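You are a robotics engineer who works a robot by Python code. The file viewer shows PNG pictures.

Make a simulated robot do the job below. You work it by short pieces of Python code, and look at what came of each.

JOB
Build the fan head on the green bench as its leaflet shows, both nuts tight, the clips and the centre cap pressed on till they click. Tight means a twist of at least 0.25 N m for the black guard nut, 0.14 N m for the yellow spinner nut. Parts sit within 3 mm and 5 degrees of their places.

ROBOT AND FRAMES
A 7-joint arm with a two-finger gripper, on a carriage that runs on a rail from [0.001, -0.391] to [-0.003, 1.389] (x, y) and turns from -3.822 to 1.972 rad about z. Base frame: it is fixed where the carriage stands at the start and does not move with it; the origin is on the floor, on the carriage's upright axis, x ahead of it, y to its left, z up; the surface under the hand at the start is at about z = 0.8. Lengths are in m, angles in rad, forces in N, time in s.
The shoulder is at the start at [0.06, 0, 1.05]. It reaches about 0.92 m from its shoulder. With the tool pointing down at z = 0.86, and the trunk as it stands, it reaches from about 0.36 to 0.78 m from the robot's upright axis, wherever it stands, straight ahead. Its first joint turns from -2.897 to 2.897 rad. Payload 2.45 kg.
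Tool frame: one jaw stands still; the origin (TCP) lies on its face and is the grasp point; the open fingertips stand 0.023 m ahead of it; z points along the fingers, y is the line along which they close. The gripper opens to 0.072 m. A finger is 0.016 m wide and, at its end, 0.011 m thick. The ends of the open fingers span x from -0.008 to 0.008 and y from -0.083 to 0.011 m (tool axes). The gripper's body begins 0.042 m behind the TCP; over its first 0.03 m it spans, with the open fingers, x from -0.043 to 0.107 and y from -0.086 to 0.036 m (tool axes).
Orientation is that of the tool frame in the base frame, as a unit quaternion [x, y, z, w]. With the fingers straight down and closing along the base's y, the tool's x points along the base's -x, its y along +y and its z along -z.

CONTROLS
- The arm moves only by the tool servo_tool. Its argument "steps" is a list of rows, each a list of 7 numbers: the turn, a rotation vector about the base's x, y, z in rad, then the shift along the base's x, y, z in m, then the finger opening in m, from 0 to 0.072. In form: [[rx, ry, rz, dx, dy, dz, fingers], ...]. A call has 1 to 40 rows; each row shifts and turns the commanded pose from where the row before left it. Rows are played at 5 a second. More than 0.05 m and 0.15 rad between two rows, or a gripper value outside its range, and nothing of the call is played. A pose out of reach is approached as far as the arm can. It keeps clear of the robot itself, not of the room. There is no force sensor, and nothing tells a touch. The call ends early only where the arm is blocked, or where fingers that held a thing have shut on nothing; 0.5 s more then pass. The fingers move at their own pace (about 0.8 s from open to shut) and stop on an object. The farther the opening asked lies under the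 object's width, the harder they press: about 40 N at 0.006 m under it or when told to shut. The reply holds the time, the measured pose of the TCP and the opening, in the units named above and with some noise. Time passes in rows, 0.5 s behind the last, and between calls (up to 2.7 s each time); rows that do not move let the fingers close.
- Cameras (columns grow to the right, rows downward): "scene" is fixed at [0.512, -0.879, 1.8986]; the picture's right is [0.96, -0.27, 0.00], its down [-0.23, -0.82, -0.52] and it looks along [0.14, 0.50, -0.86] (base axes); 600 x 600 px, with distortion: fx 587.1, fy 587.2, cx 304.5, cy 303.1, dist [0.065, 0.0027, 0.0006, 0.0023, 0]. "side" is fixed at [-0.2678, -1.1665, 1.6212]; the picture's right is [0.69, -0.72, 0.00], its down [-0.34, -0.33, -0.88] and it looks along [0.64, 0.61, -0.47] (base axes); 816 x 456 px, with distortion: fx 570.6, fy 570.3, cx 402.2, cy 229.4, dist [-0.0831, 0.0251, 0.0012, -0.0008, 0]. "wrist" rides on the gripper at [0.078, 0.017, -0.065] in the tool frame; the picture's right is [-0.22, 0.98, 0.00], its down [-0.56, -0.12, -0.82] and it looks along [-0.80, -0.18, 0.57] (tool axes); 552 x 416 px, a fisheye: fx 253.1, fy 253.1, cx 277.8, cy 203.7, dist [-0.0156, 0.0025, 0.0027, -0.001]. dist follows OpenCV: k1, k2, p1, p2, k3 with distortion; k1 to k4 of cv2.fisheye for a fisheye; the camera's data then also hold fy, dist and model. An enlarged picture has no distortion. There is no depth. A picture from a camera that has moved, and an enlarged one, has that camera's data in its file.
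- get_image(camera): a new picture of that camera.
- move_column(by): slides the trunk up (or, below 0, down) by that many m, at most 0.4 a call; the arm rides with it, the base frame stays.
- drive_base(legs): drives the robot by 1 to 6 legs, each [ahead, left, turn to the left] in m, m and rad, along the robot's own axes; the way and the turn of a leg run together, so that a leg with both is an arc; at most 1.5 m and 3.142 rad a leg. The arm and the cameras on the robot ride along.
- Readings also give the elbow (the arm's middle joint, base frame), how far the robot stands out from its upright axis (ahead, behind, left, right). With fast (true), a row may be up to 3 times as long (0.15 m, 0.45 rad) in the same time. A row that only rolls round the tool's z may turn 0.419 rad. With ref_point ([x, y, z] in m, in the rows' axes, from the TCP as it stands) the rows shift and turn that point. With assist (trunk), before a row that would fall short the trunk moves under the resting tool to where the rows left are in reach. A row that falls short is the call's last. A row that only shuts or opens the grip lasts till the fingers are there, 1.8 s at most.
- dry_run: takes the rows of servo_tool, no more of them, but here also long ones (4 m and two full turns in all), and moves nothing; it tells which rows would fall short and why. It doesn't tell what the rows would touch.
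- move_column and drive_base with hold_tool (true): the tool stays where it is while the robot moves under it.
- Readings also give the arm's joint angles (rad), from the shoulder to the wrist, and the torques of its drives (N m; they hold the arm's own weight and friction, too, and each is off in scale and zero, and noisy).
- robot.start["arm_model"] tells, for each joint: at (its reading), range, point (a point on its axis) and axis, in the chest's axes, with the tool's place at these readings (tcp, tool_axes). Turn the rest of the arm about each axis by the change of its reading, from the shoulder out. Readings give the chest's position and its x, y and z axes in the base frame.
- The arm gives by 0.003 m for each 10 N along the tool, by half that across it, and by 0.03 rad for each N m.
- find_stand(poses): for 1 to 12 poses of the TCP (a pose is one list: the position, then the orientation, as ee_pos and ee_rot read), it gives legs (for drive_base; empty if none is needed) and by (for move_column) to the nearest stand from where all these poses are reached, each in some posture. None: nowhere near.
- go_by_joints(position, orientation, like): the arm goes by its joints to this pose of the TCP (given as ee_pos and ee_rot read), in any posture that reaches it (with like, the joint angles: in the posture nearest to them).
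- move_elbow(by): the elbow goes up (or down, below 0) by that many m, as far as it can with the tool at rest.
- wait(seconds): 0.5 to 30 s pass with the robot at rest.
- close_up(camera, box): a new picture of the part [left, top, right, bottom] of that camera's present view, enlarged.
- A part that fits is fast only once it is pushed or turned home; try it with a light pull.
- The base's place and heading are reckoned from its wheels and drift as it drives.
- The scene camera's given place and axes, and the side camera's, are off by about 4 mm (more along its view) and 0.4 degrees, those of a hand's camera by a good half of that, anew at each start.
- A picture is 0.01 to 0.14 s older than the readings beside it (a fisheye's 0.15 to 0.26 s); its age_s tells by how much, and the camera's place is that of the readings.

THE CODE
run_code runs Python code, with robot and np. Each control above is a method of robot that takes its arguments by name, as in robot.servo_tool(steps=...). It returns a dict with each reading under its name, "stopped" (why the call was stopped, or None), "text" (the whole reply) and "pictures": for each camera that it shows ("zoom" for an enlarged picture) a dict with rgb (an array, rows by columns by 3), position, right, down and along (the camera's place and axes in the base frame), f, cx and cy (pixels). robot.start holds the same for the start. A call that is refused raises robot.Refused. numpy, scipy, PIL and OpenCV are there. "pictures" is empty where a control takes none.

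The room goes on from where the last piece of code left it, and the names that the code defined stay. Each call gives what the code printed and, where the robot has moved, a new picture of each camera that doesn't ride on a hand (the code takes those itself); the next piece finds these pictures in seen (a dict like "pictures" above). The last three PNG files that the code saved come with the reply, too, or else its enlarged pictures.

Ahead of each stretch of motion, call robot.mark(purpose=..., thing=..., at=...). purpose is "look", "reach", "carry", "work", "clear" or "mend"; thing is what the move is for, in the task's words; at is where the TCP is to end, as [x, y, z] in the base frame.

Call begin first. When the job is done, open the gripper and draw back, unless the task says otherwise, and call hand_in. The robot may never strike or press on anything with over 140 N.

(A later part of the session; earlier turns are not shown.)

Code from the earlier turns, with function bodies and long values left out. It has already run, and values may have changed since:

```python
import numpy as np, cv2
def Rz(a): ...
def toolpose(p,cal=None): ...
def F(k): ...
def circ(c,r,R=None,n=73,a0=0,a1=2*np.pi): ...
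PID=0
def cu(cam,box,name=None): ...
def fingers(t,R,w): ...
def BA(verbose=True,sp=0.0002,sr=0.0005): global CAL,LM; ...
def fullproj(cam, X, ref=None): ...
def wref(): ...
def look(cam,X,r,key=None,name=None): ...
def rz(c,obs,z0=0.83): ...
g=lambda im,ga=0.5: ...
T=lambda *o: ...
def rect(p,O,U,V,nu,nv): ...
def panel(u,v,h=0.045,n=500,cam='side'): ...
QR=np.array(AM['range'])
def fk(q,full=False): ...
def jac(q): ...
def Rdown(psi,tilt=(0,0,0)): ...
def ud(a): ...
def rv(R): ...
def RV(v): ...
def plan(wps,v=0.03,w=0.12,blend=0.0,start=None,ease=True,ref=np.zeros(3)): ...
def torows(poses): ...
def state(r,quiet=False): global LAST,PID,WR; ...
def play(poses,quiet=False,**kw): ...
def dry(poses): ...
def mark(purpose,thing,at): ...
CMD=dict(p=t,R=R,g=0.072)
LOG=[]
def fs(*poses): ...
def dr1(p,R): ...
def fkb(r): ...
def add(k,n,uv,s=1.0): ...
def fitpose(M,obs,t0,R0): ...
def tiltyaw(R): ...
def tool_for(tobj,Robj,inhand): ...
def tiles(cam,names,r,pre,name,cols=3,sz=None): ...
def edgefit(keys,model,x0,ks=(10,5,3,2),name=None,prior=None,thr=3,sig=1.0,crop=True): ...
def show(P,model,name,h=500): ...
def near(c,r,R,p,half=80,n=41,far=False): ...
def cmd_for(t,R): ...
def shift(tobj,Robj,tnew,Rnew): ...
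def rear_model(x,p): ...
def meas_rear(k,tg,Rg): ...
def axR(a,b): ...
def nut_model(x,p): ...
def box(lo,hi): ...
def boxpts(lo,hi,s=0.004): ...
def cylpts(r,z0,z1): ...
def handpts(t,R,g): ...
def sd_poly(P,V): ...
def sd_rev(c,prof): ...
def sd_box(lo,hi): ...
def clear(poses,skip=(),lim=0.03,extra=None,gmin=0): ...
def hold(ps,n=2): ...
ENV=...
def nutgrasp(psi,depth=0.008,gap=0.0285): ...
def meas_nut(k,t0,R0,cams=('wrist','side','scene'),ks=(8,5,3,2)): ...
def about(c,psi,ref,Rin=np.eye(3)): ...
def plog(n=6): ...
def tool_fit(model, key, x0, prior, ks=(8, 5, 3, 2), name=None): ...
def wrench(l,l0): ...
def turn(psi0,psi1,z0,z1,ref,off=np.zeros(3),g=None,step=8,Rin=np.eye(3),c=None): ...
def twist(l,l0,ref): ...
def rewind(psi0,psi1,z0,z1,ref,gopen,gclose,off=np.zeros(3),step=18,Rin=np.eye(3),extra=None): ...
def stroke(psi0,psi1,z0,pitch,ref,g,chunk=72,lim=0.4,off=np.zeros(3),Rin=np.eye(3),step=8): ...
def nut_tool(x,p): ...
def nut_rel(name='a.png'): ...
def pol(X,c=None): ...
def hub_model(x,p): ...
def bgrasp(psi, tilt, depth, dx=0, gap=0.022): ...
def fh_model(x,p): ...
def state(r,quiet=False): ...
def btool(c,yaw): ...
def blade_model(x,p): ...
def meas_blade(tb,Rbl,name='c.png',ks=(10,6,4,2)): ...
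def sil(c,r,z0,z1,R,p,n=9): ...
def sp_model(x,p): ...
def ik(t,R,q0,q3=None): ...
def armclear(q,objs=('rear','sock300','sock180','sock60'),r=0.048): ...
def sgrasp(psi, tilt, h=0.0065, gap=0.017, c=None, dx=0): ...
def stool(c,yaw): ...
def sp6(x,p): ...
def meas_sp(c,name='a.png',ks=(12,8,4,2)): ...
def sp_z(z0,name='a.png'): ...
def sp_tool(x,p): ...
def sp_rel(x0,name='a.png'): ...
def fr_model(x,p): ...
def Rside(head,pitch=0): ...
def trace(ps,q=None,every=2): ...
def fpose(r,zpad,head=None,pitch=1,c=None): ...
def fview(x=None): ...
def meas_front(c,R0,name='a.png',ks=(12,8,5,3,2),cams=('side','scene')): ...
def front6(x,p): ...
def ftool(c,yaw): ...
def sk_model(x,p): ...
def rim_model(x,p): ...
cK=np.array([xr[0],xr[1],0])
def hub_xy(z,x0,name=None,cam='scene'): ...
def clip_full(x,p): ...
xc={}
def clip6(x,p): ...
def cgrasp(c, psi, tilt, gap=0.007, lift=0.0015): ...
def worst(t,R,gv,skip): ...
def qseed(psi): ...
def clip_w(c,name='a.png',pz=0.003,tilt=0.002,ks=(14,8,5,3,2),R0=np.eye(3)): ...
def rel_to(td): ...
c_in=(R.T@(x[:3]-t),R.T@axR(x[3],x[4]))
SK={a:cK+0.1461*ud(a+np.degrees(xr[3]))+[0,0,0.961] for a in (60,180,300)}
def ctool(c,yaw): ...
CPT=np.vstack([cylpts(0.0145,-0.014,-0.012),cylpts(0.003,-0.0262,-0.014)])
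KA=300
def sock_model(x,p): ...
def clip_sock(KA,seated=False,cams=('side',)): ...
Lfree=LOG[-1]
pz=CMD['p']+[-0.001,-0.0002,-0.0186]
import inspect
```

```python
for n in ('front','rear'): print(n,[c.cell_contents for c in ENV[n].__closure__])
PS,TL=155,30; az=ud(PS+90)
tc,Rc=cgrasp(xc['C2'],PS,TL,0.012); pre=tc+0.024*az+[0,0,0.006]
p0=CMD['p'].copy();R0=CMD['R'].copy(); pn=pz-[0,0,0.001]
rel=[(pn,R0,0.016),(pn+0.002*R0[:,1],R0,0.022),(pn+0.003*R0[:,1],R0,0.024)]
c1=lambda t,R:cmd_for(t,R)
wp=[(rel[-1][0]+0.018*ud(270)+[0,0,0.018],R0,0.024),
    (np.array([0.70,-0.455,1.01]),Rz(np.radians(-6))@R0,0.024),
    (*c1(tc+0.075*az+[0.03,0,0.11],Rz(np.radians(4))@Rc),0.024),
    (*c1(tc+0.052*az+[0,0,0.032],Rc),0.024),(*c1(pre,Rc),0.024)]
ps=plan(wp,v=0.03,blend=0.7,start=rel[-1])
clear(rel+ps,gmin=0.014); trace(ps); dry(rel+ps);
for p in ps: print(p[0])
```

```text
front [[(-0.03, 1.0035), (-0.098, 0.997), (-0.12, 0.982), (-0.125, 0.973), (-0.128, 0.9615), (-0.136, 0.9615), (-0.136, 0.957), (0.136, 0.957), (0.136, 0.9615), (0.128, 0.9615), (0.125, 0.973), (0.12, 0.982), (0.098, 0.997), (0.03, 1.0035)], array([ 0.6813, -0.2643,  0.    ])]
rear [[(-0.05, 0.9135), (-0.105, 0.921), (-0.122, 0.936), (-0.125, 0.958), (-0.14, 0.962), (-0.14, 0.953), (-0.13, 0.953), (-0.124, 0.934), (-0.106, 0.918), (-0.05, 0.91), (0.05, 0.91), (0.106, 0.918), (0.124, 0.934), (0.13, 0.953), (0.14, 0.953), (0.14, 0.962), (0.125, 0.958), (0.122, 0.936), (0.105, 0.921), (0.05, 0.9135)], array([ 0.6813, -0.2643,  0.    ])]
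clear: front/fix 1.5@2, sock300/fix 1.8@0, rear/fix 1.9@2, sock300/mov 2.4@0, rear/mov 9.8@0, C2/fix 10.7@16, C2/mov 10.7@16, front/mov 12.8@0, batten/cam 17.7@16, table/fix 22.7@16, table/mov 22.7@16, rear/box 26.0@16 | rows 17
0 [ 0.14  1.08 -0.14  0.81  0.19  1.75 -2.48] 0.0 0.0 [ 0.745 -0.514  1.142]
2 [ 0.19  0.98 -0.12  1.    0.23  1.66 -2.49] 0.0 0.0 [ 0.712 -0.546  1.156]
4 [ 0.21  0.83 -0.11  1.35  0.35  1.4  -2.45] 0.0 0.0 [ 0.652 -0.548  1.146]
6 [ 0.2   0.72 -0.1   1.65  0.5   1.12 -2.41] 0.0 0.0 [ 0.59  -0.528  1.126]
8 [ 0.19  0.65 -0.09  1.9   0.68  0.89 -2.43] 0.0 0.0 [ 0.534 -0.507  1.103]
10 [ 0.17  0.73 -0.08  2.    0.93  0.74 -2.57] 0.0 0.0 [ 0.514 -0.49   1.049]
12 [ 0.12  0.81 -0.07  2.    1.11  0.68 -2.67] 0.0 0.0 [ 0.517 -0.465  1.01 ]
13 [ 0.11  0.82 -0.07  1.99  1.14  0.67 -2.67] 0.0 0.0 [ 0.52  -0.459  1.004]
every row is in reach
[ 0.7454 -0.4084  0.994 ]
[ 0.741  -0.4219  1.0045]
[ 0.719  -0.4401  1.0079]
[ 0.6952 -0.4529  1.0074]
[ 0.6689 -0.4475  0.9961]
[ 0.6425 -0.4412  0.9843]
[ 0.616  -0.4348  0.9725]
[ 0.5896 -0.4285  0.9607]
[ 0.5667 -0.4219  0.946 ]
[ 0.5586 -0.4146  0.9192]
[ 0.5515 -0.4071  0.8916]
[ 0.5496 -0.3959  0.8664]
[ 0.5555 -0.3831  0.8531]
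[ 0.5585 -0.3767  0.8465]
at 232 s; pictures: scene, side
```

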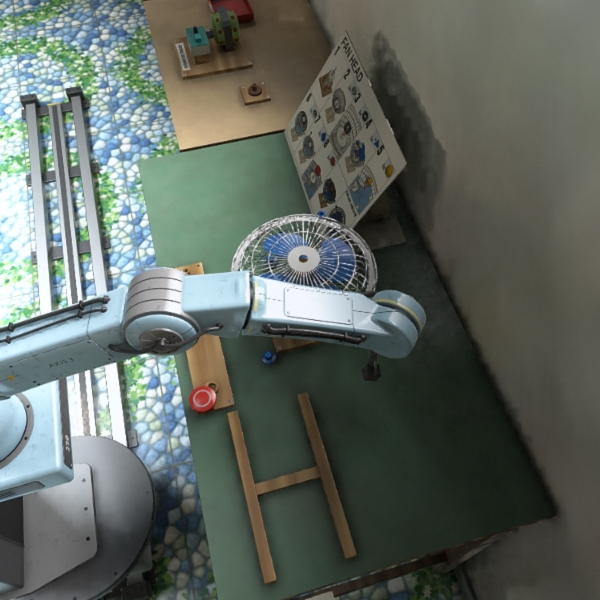

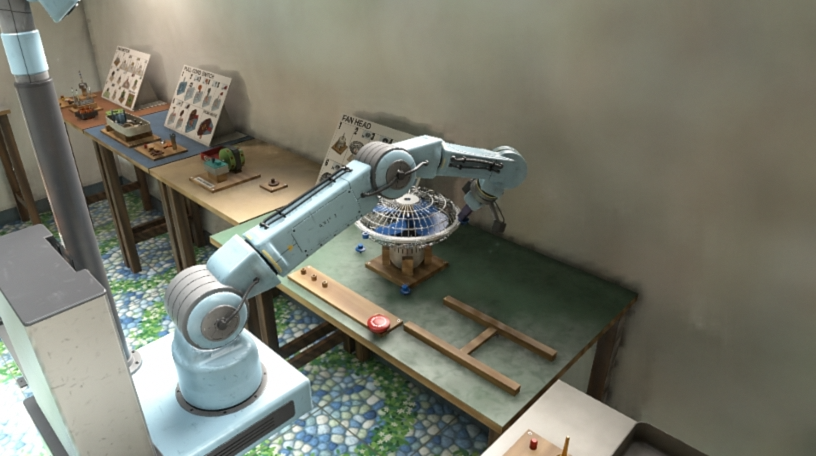

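```python
tc,Rc=cgrasp(xc['C2'],PS,TL,0.013); pre=tc+0.022*az+[0,0,0.006]
rel=[(pn,R0,0.019),(pn+0.0005*R0[:,1],R0,0.022),(pn+0.0015*R0[:,1]+0.001*ud(270)+[0,0,0.001],R0,0.022)]
wp=[(rel[-1][0]+0.018*ud(268)+[0,0,0.018],R0,0.026),
    (np.array([0.70,-0.455,1.01]),Rz(np.radians(-6))@R0,0.026),
    (*c1(tc+0.075*az+[0.03,0,0.11],Rz(np.radians(4))@Rc),0.026),
    (*c1(tc+0.052*az+[0,0,0.032],Rc),0.026),(*c1(pre,Rc),0.026)]
ps=plan(wp,v=0.028,blend=0.7,start=rel[-1])
mark('clear','clip',rel[-1][0]); play(rel,True); print(LOG[-1]['w'])
mark('reach','clip',pre); play(hold(ps,2))
ENV['clip300']=sd_rev(SK[300],[(0.0145,0.9612),(0.0145,0.964),(0.007,0.964),(0.007,0.9763)])
x=clip_w(xc['C2']); cw=x[:3].copy()
for cam in ('side','scene'): look(cam,xc['C2']-[0,0,0.012],0.03,'%s%d_C'%(cam,PID)); look(cam,SK[300]+[0,0,0.005],0.03,'%s%d_K'%(cam,PID))
x2=edgefit(['w%d_C'%PID,'side%d_C'%PID],clip6,np.r_[xc['C2'],0,0],prior=[.01,.01,.003,.002,.002],ks=(14,8,5,3,2),thr=2,name='a.png'); print((x2[:3]-xc['C2'])*1000)
show(['side%d_K'%PID,'scene%d_K'%PID],lambda p:clip6(np.r_[SK[300]+[0,0,0.0141],0,0],p),'b.png')
```

```text
0.022
t 237.0 pid 106 stopped None tcp [ 0.5582 -0.3742  0.8501] err mm [-0.2  0.3  3.6] mrad [ 0.4 -2.1 -0.9] w 0.0252
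   q [ 0.075  0.817 -0.113  1.995  1.154  0.698 -2.69 ] tau [ -0.26 -21.41  -0.97  -5.71   0.11   0.29  -0.08]
edge fit: [(151, 0.28)]
clip by wrist [ 0.5817 -0.3522  0.8265] [-0.63  0.76  0.13] [-0.13  0.  ]
edge fit: [(141, 0.32), (61, 0.86)]
[-0.9809  0.3007  0.4126]
at 237 s; pictures: scene, side, a.png, b.png
```

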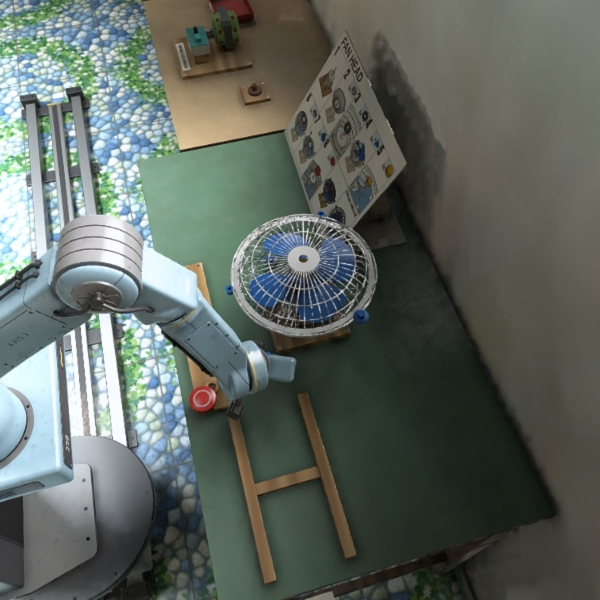

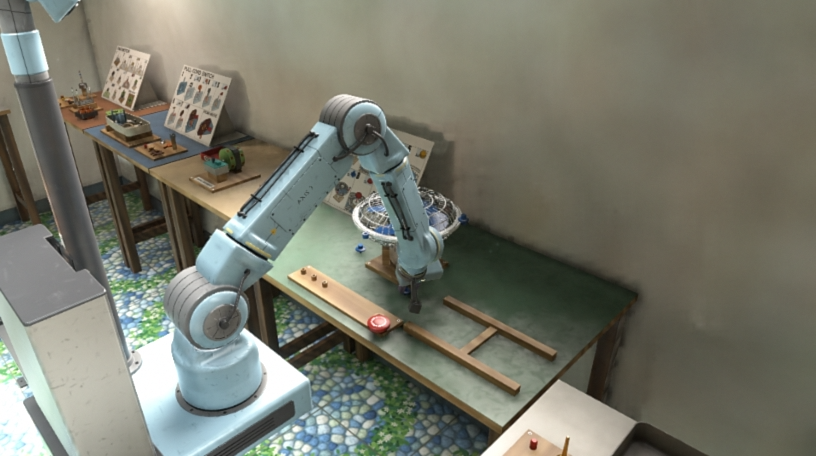

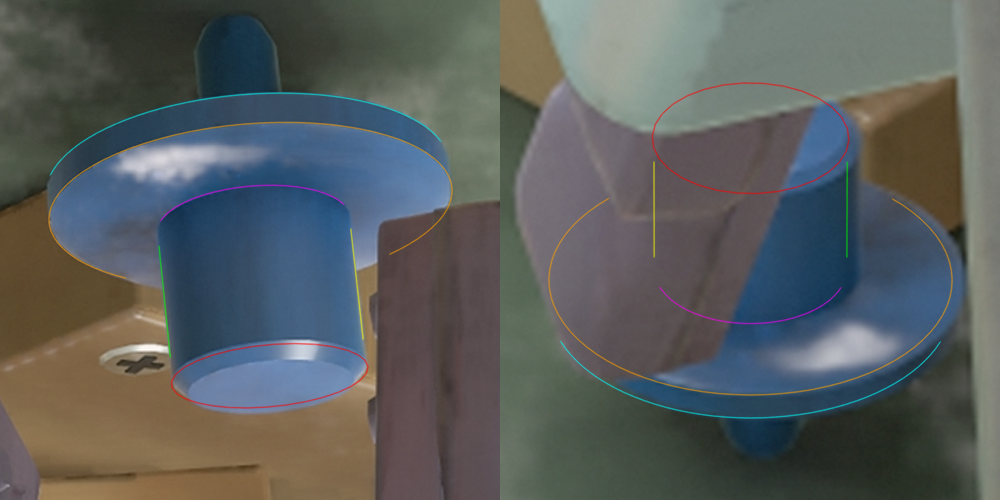

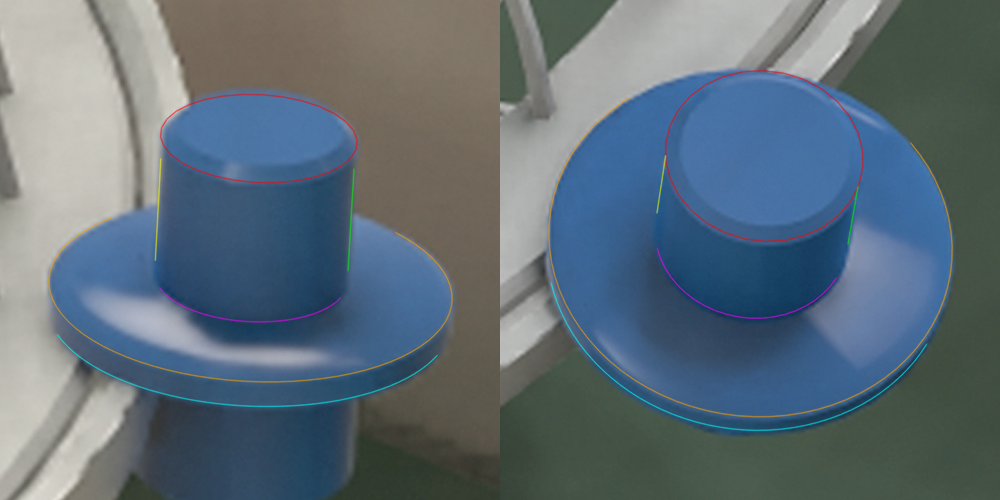

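```python
td=cgrasp(cw,PS,TL,0.0105,0.0028)[0]
mark('reach','clip',td)
ps=plan([(rel_to(td),None,0.026)],v=0.008); play(hold(ps,2))
x=clip_w(cw); t,R=toolpose(WR); print('in hand',R.T@(x[:3]-t), 'wanted',R.T@(x[:3]-cgrasp(x[:3],PS,TL,0.007,0.0025)[0]),'off',(t-cgrasp(x[:3],PS,TL,0.007,0.0025)[0])*1000)
```

```text
t 238.5 pid 107 stopped None tcp [ 0.5698 -0.3556  0.8422] err mm [ 0.1 -0.4  3.9] mrad [-0.1 -3.3  1.7] w 0.0252
   q [ 0.04   0.845 -0.103  1.958  1.176  0.677 -2.656] tau [ -0.68 -21.21  -0.86  -6.42   0.13   0.28  -0.04]
edge fit: [(147, 0.34)]
clip by wrist [ 0.581  -0.3531  0.827 ] [-0.71 -0.92  0.43] [-0.09 -0.03]
in hand [ 0.0026 -0.0097  0.0163] wanted [ 0.0019 -0.007   0.0165] off [-2.16    1.7133  0.1431]
at 239 s; pictures: scene, side, a.png
```

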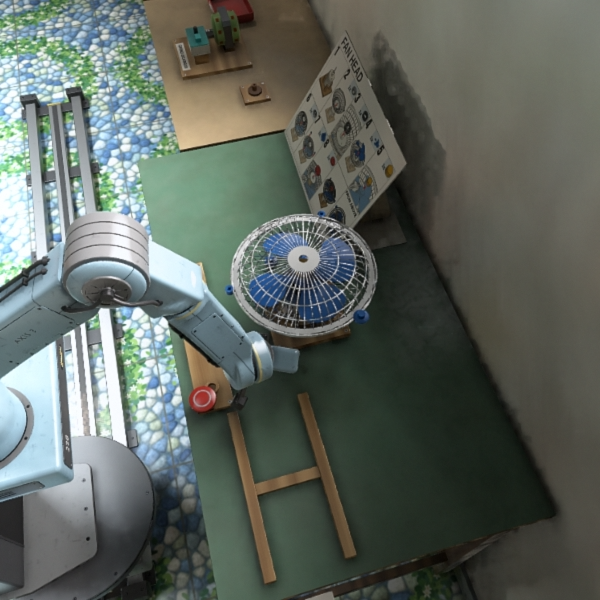

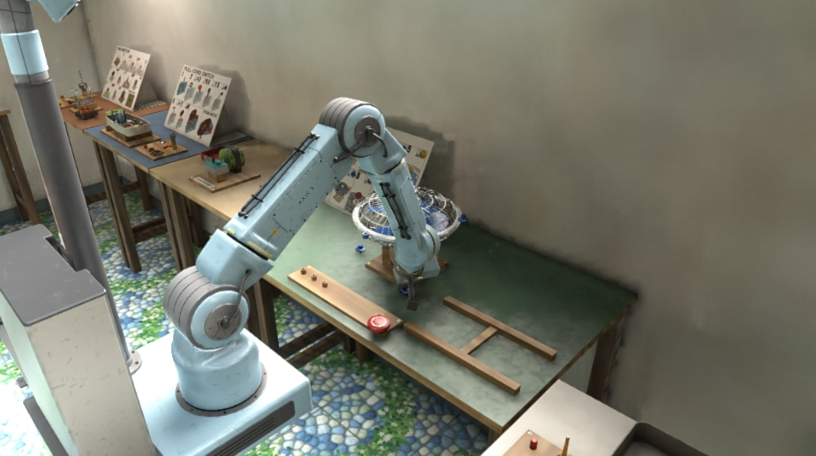

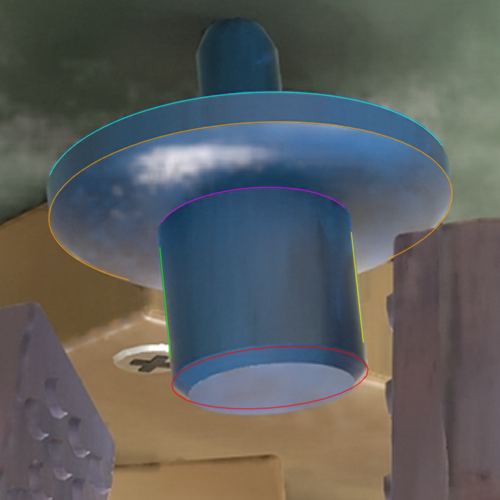

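```python
print('clip 1 in hand was',c_in[0])
p0=CMD['p'].copy();R0=CMD['R'].copy(); d=-0.0019*R0[:,1]+0.0004*az
mark('reach','clip',t+d)
play([(p0+d*0.7,R0,0.021),(p0+d,R0,0.018),(p0+d,R0,0.005),(p0+d,R0,0.005),(p0+d,R0,0.005)])
x=clip_w(x[:3],tilt=0.05); t,R=toolpose(WR); c_in=(R.T@(x[:3]-t),R.T@axR(x[3],x[4])); print(c_in[0])
```

```text
clip 1 in hand was [ 0.0011 -0.0058  0.0171]
t 239.9 pid 108 stopped None tcp [ 0.5713 -0.3567  0.8416] err mm [ 0.1 -0.4  3.2] mrad [ 0.6 -2.1  0.5] w 0.012
   q [ 0.042  0.846 -0.103  1.955  1.173  0.679 -2.655] tau [ -0.34 -21.53  -1.07  -6.05   0.05   0.33  -0.05]
edge fit: [(132, 0.32)]
clip by wrist [ 0.5797 -0.3521  0.8264] [-1.3   1.06 -0.57] [-1.54  0.53]
[ 0.0019 -0.0061  0.0166]
at 240 s; pictures: scene, side, a.png
```

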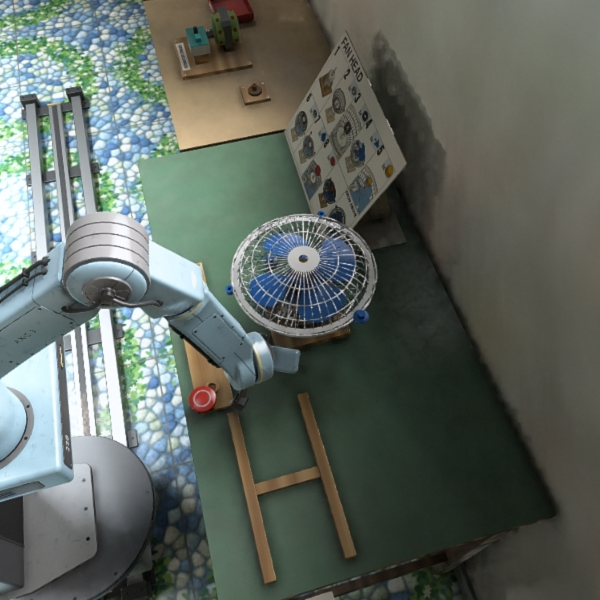

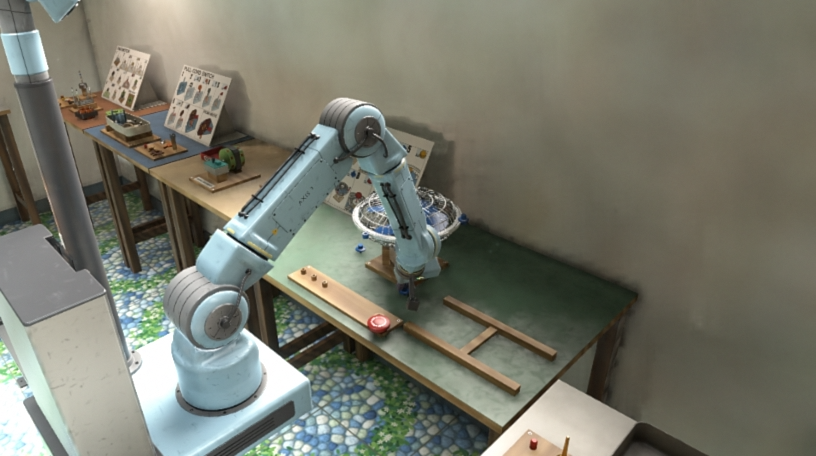

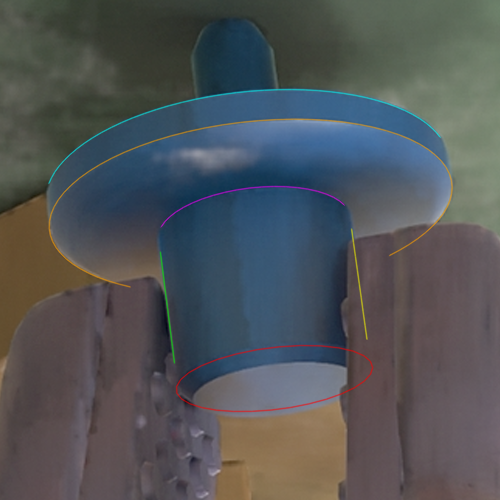

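```python
c0=x[:3].copy(); c_in=(c_in[0],R.T@np.eye(3)); ENV.pop('C2',None)
KA=180; YC=-41; ez=np.array([0,0,0.003]); held=c_in[0]+CPT@c_in[1].T
W=[(c0+0.003*az+[0,0,0.007],0),(c0+0.048*ud(238)+[0,0,0.035],-2),(c0+0.068*ud(222)+[0,0,0.10],-12),(cK+0.198*ud(208)+[0,0,0.99],-25),(SK[KA]+[-0.012,-0.03,0.045],-39),(SK[KA]+[0,0,0.0315],YC)]
wp=[(*ctool(c-ez,y),0.005) for c,y in W]
ps=plan(wp,v=0.028,blend=0.7)
clear([(p+ez,R_,g_) for p,R_,g_ in ps],gmin=0.012,extra=held); trace(ps); dry(ps);
for p in ps: print(p[0])
```

```text
clear: sock180/held 4.5@13, rear/held 5.2@13, table/held 6.5@0, front/held 8.1@13, rear/box 9.4@0, front/mov 12.8@13, base/held 13.4@0, front/box 15.0@0, batten/cam 18.8@0, base/mov 20.1@0, rear/flange 20.3@0, front/fix 20.3@13, sock180/fix 22.1@13, sock180/mov 22.1@13, rear/mov 22.2@13, table/fix 24.1@0, table/mov 24.1@0, rear/fix 24.2@13, front/flange 25.7@0 | rows 14
0 [ 0.05  0.84 -0.1   1.96  1.16  0.68 -2.65] 0.0 0.0 [ 0.53  -0.443  1.002]
2 [ 0.13  0.76 -0.09  2.03  1.11  0.69 -2.65] 0.0 0.0 [ 0.508 -0.472  1.026]
4 [ 0.15  0.63 -0.08  2.13  1.11  0.65 -2.54] 0.0 0.0 [ 0.479 -0.475  1.072]
6 [ 0.12  0.48 -0.07  2.21  1.14  0.58 -2.35] 0.0 0.0 [ 0.452 -0.453  1.117]
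8 [ 0.02  0.34 -0.07  2.27  1.14  0.46 -2.05] 0.0 0.0 [ 0.429 -0.413  1.158]
10 [-0.14  0.32 -0.06  2.25  1.15  0.28 -1.65] 0.0 0.0 [ 0.431 -0.352  1.172]
12 [-0.25  0.36 -0.06  2.21  1.11  0.17 -1.38] 0.0 0.0 [ 0.441 -0.307  1.165]
13 [-0.26  0.37 -0.06  2.2   1.11  0.15 -1.35] 0.0 0.0 [ 0.444 -0.299  1.162]
every row is in reach
[ 0.569  -0.3606  0.8449]
[ 0.5617 -0.3722  0.8551]
[ 0.5496 -0.3906  0.8692]
[ 0.5391 -0.3978  0.8901]
[ 0.5294 -0.399   0.9147]
[ 0.5201 -0.3982  0.9389]
[ 0.5125 -0.3855  0.9603]
[ 0.5052 -0.3712  0.9814]
[ 0.4995 -0.3558  1.0007]
[ 0.5047 -0.3325  1.0084]
[ 0.5113 -0.3081  1.0145]
[ 0.5187 -0.2846  1.0145]
[ 0.5247 -0.2699  1.0081]
[ 0.5276 -0.2626  1.0049]
at 240 s; pictures: scene, side
```

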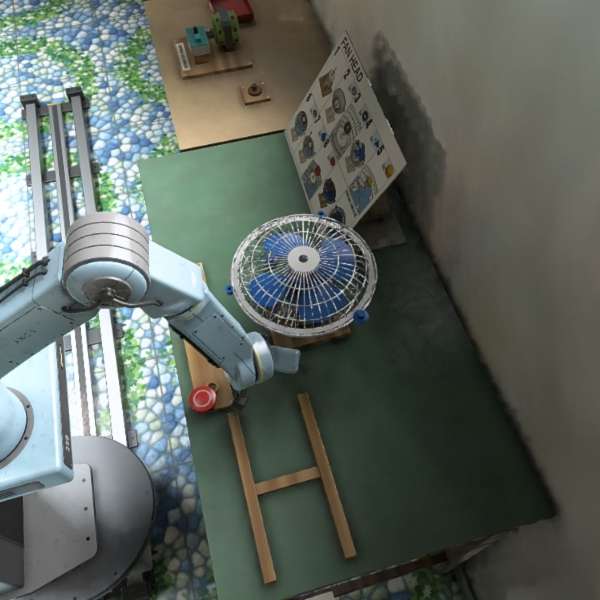

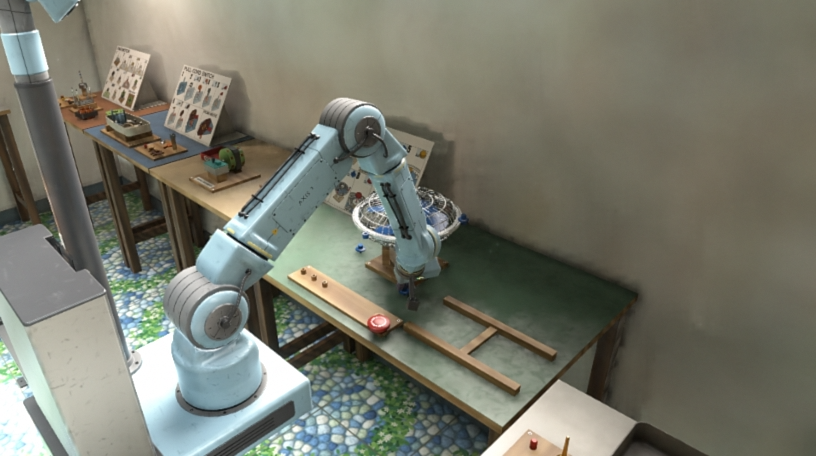

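```python
W[0]=(c0+0.005*az+[0,0,0.006],0); W[-1]=(SK[KA]+[0,0,0.0325],YC)
ps=plan([(*ctool(c-ez,y),0.005) for c,y in W],v=0.028,blend=0.7)
mark('carry','clip',ctool(SK[KA]+[0,0,0.0141],YC)[0])
play(hold(ps,2)); Lfree=LOG[-1]
x,d=clip_sock(KA)
```

```text
t 243.3 pid 109 stopped None tcp [ 0.5264 -0.2605  1.0101] err mm [-1.3  2.1  4.2] mrad [-1.5 -2.3  1.5] w 0.012
   q [-0.464  0.375 -0.293  2.194  1.222  0.241 -1.478] tau [  0.08 -14.38  -1.45  -8.7   -0.02  -0.12  -0.08]
edge fit: [(108, 0.26)]
edge fit: [(135, 0.63), (135, 0.27)]
socket seen off [-1.16  0.17  0.58] tip-socket [2.1  1.45 6.13] gap 18.21 tilt [-1.   1.5] slid in hand [ 1.73  0.26 -0.83]
at 243 s; pictures: scene, side, a.png
```

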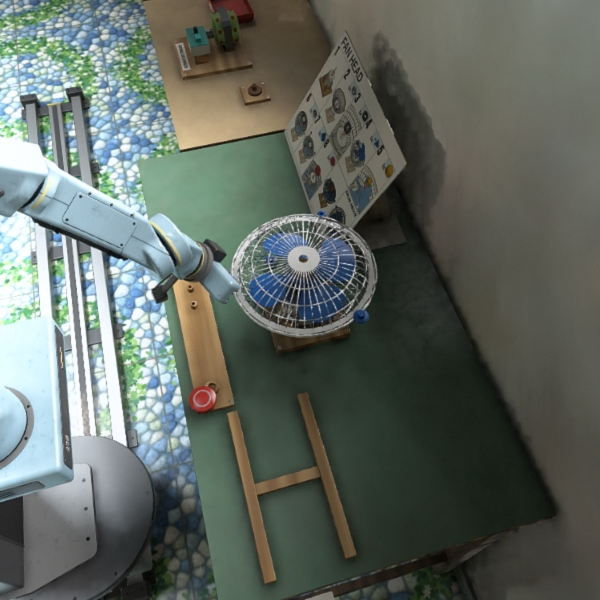

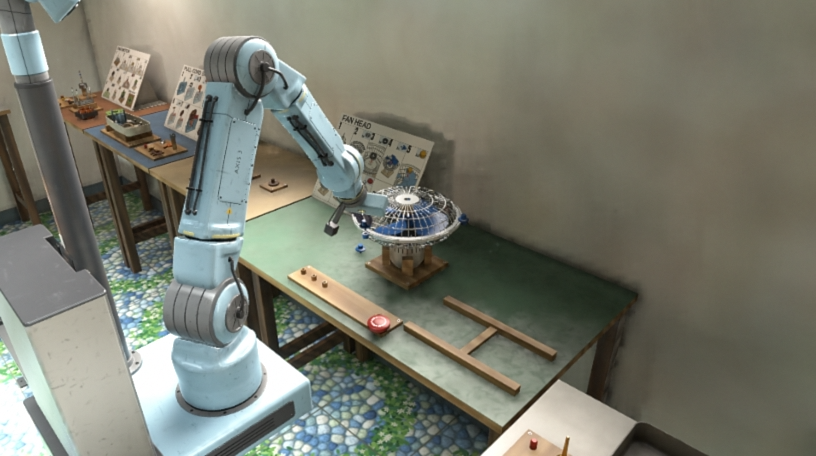

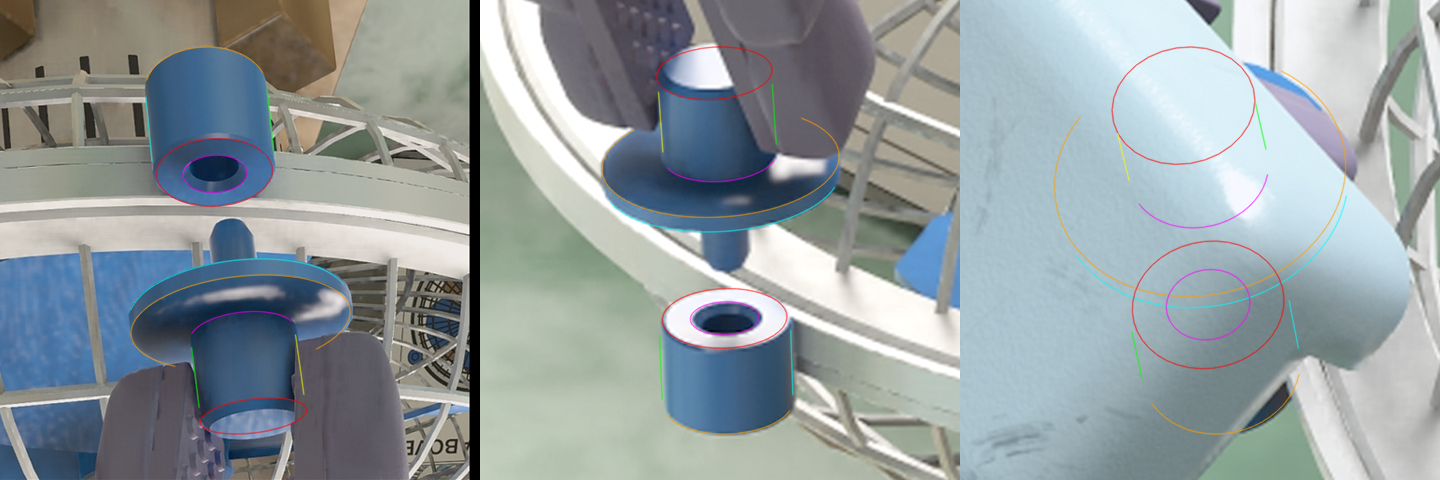

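```python
t,R=toolpose(WR); Rx=axR(x[3],x[4])
c_in=(c_in[0]+R.T@np.array([0.0012,0.0002,-0.0006]),R.T@Rx)
xo=x[:3]-[0.0003,0,0]
w1=shift(xo,Rx,SK[KA]+[0,0,0.0262+0.003],np.eye(3)); w2=shift(xo,Rx,SK[KA]+[0,0,0.0141+0.006],np.eye(3))
ps=plan([(*w1,None),(*w2,None)],v=0.003,blend=0.4); play(hold(ps,2))
print(wrench(LOG[-1],Lfree)); x,d=clip_sock(KA,True)
```

```text
t 245.2 pid 110 stopped None tcp [ 0.5258 -0.2635  0.9977] err mm [-0.7  1.5  3.9] mrad [-0.2 -2.1  3.8] w 0.012
   q [-0.389  0.396 -0.227  2.203  1.335  0.253 -1.607] tau [  0.83 -15.06  -2.49  -8.37  -0.13  -0.28  -0.07]
[-0.9035 -2.3614  2.7934 -0.1028  0.5434  0.0738]
edge fit: [(38, 0.47)]
edge fit: [(110, 0.65), (135, 0.56)]
socket seen off [ 0.57  0.78 -0.92] tip-socket [ 0.33 -1.02 -5.77] gap 6.33 tilt [0.  0.2] slid in hand [ 1.76  0.2  -1.06]
at 245 s; pictures: scene, side, a.png
```

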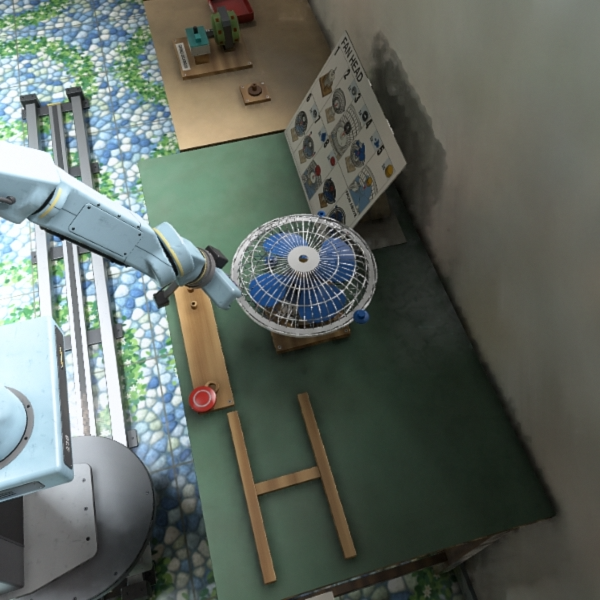

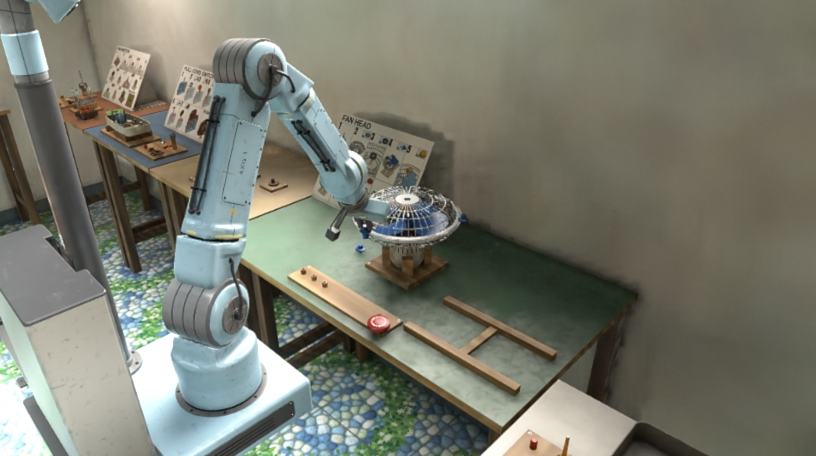

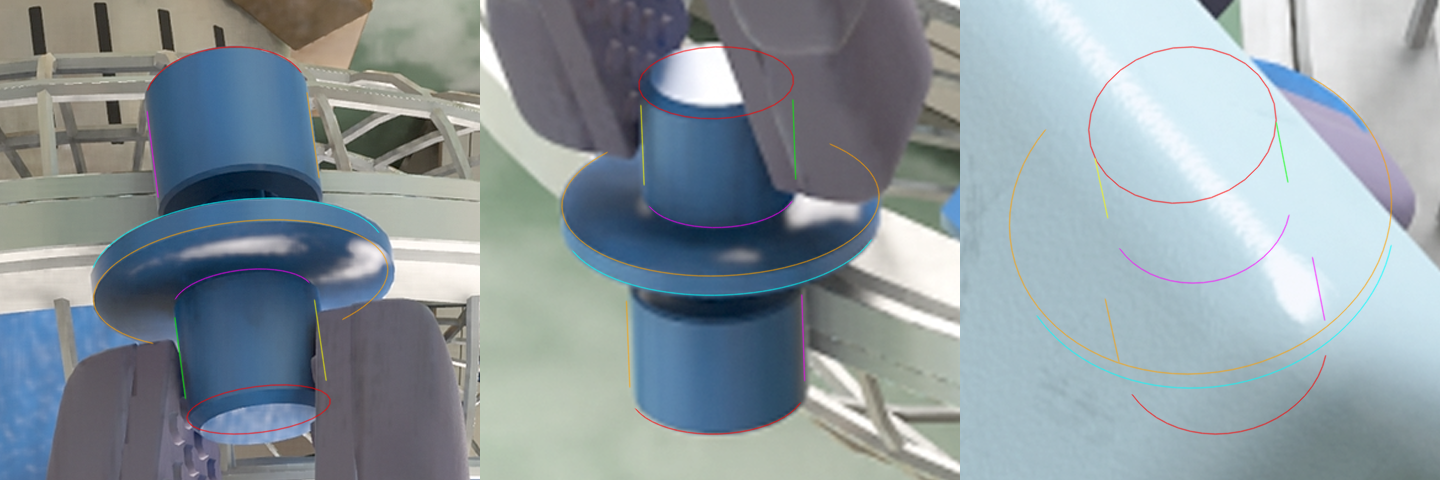

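```python
Lfree=LOG[-1]; pn=CMD['p']+[-0.0001,0.0004,-0.0063]
mark('work','clip',toolpose(WR)[0]-[0,0,0.0063])
play(hold(plan([(pn-[0,0,0.0075],None,None)],v=0.0028),2))
print(wrench(LOG[-1],Lfree)); x,d=clip_sock(KA,True)
```

```text
t 247.1 pid 111 stopped None tcp [ 0.5259 -0.2635  0.9907] err mm [-0.4  1.2 10.7] mrad [  0.2 -17.3   3.8] w 0.012
   q [-0.38   0.41  -0.215  2.217  1.532  0.244 -1.805] tau [ 2.35 -4.96 -2.94  3.05 -0.56 -0.93  0.05]
[-15.1659  -6.1408 -23.5307   0.7248  -1.9134  -0.2504]
edge fit: [(32, 0.44)]
edge fit: [(127, 0.55), (141, 0.46)]
socket seen off [-0.04  0.02 -0.75] tip-socket [  0.48  -0.18 -12.08] gap 0.02 tilt [-0.6 -0.1] slid in hand [ 0.64  0.07 -0.29]
at 247 s; pictures: scene, side, a.png
```

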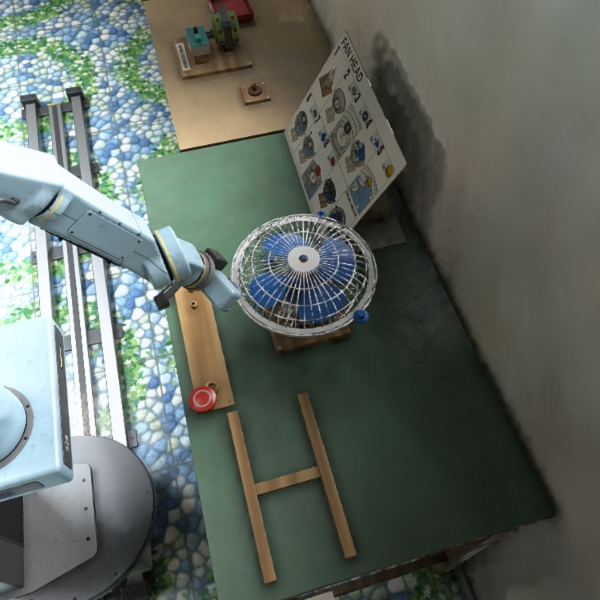

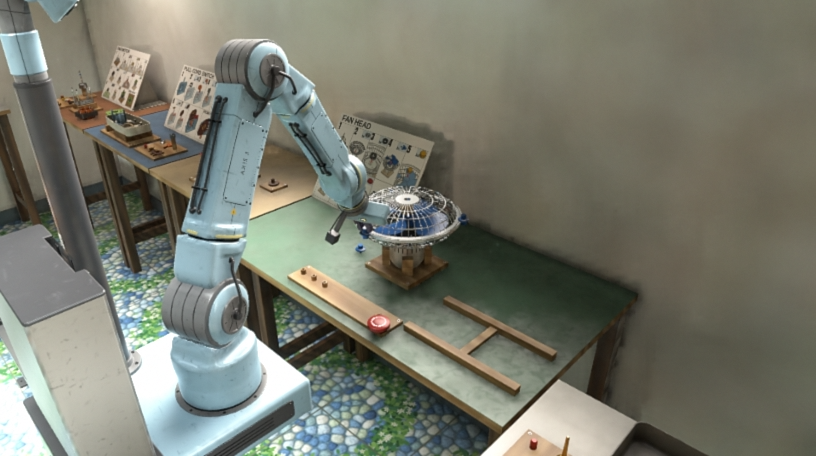

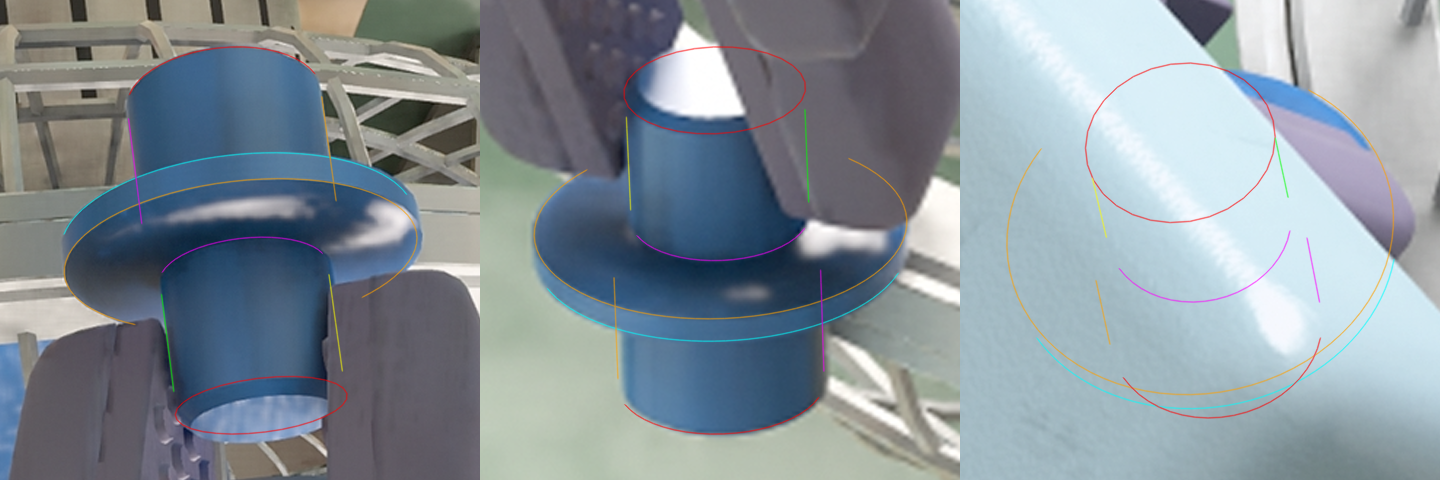

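```python
play(hold(plan([(pn+[0,0,0.0022],None,None)],v=0.003),2))
print(wrench(LOG[-1],Lfree)); x,d=clip_sock(KA,True)
```

```text
t 248.9 pid 112 stopped None tcp [ 0.5264 -0.2634  0.9941] err mm [0.  1.2 4.3] mrad [-0.4  0.2  1.5] w 0.012
   q [-0.396  0.407 -0.239  2.203  1.374  0.26  -1.649] tau [  0.6  -14.68  -2.38  -8.86  -0.03  -0.31  -0.07]
[ 1.3612  0.8123 -1.7068  0.0617 -0.353  -0.0589]
edge fit: [(36, 0.37)]
edge fit: [(118, 0.88), (136, 0.54)]
socket seen off [-0.05  0.72  0.05] tip-socket [ 0.68 -0.66 -9.53] gap 2.57 tilt [-0.5 -0.6] slid in hand [ 0.7   0.02 -0.16]
at 249 s; pictures: scene, side, a.png
```

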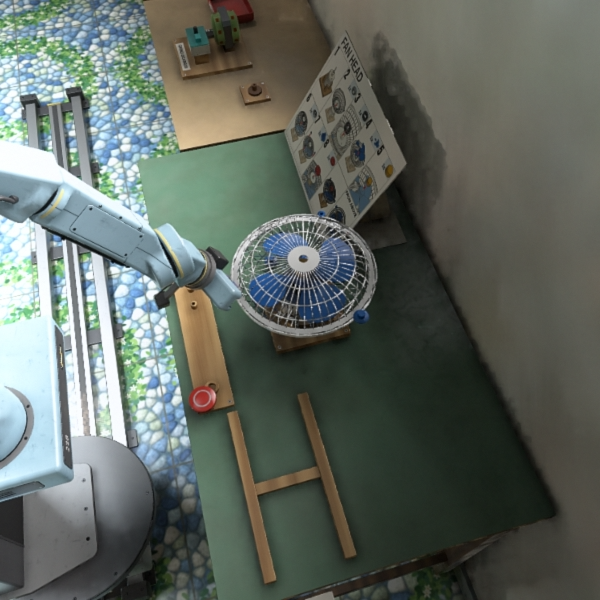

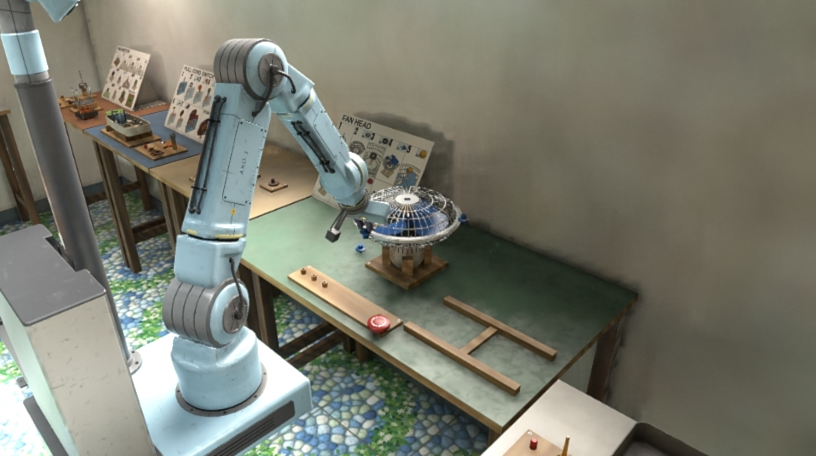

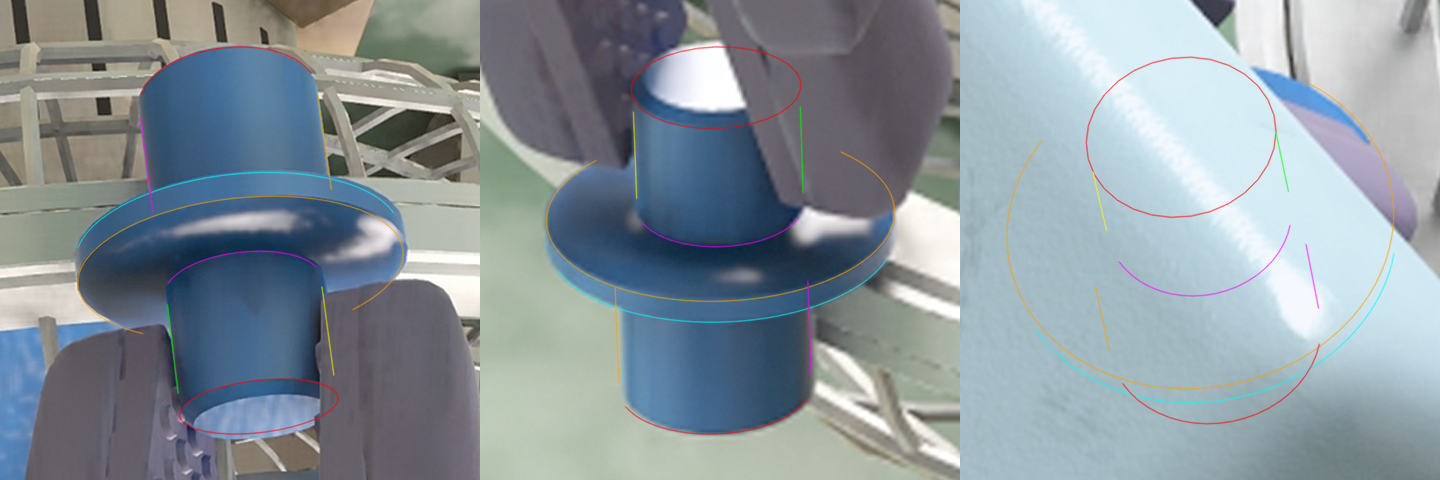

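```python
pn=pn+[-0.0002,0.0004,-0.0003]
mark('work','clip',toolpose(WR)[0]-[0,0,0.0026])
ps=plan([(pn+[0,0,0.014],None,None)],v=0.005)
ps+=plan([(pn+[0,0,0.002],None,None)],v=0.004,start=ps[-1],ease=False)
ps+=plan([(pn-[0,0,0.008],None,None)],v=0.0025,start=ps[-1],ease=False)
play(hold(ps,2))
print(wrench(LOG[-1],Lfree)); x,d=clip_sock(KA,True)
```

```text
t 252.0 pid 113 stopped None tcp [ 0.5266 -0.2633  0.9908] err mm [ 0.5  0.9 11.6] mrad [  1.3 -13.9   4. ] w 0.012
   q [-0.367  0.41  -0.201  2.213  1.504  0.239 -1.775] tau [ 1.99 -4.97 -2.51  1.41 -0.39 -0.69 -0.04]
[-12.1252  -4.5442 -25.7838   1.0321  -2.7688  -0.2059]
edge fit: [(29, 0.29)]
edge fit: [(130, 0.64), (139, 0.44)]
socket seen off [ 0.9   0.28 -0.79] tip-socket [  0.4   -0.25 -12.12] gap -0.02 tilt [-0.4  0.1] slid in hand [ 0.94  0.15 -0.46]
at 252 s; pictures: scene, side, a.png
```

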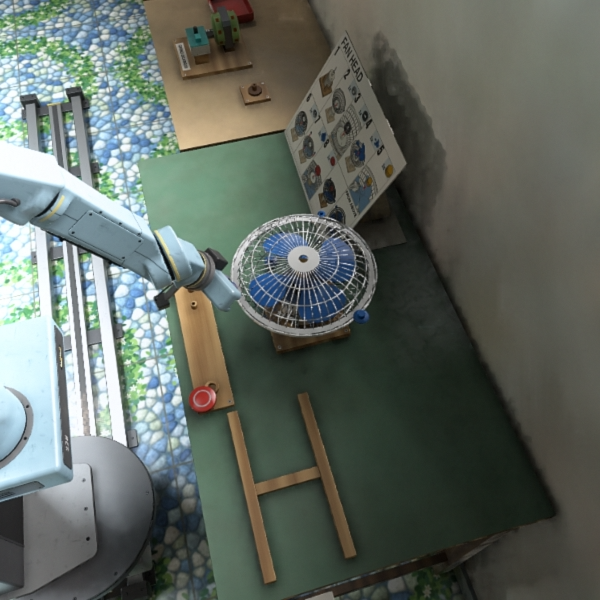

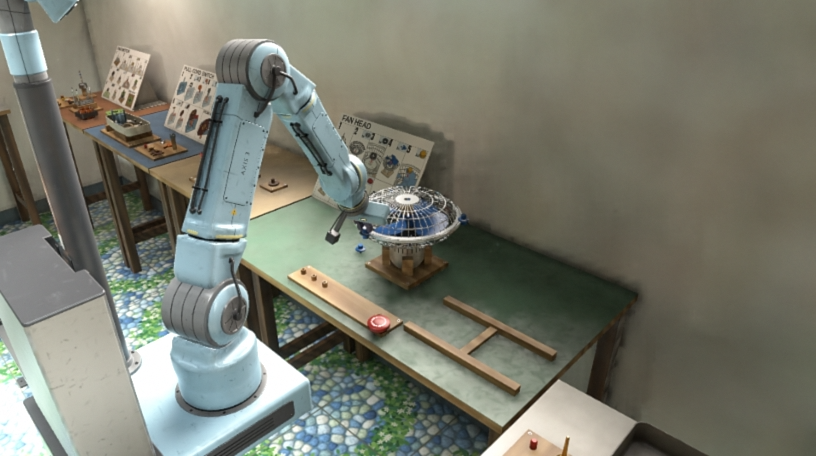

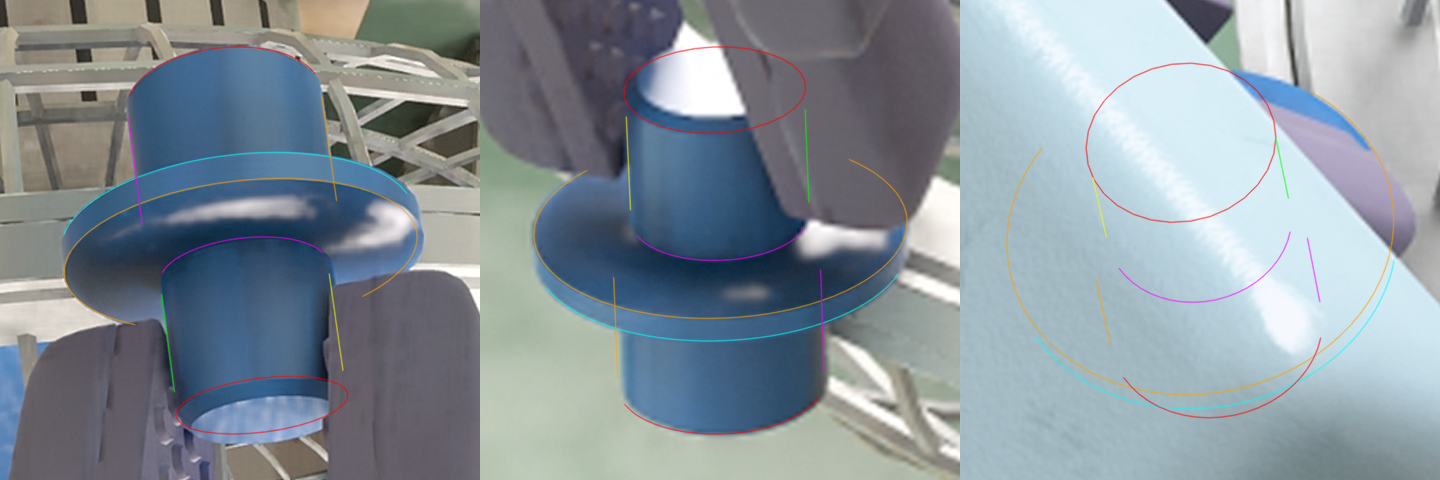

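```python
R0=CMD['R'].copy()
play(hold([(pn+[0,0,h/1000],R0,0.005) for h in (-6.5,-4,-2,-0.5,0.4,0.9)],2))
print(wrench(LOG[-1],Lfree)); x,d=clip_sock(KA,True)
```

```text
t 253.7 pid 114 stopped None tcp [ 0.5265 -0.2631  0.9916] err mm [0.3 1.1 3.4] mrad [-2.  -2.5  5.6] w 0.012
   q [-0.377  0.41  -0.211  2.206  1.415  0.246 -1.688] tau [  1.69 -15.31  -3.03  -9.32  -0.02  -0.4    0.01]
[ 2.7361 -0.8425  0.7999  0.0369  0.3101  0.0073]
edge fit: [(32, 0.41)]
edge fit: [(121, 0.57), (137, 0.43)]
socket seen off [ 0.87  0.46 -0.45] tip-socket [  0.43  -0.2  -12.07] gap 0.03 tilt [-0.  0.] slid in hand [ 1.43  0.18 -0.71]
at 254 s; pictures: scene, side, a.png
```

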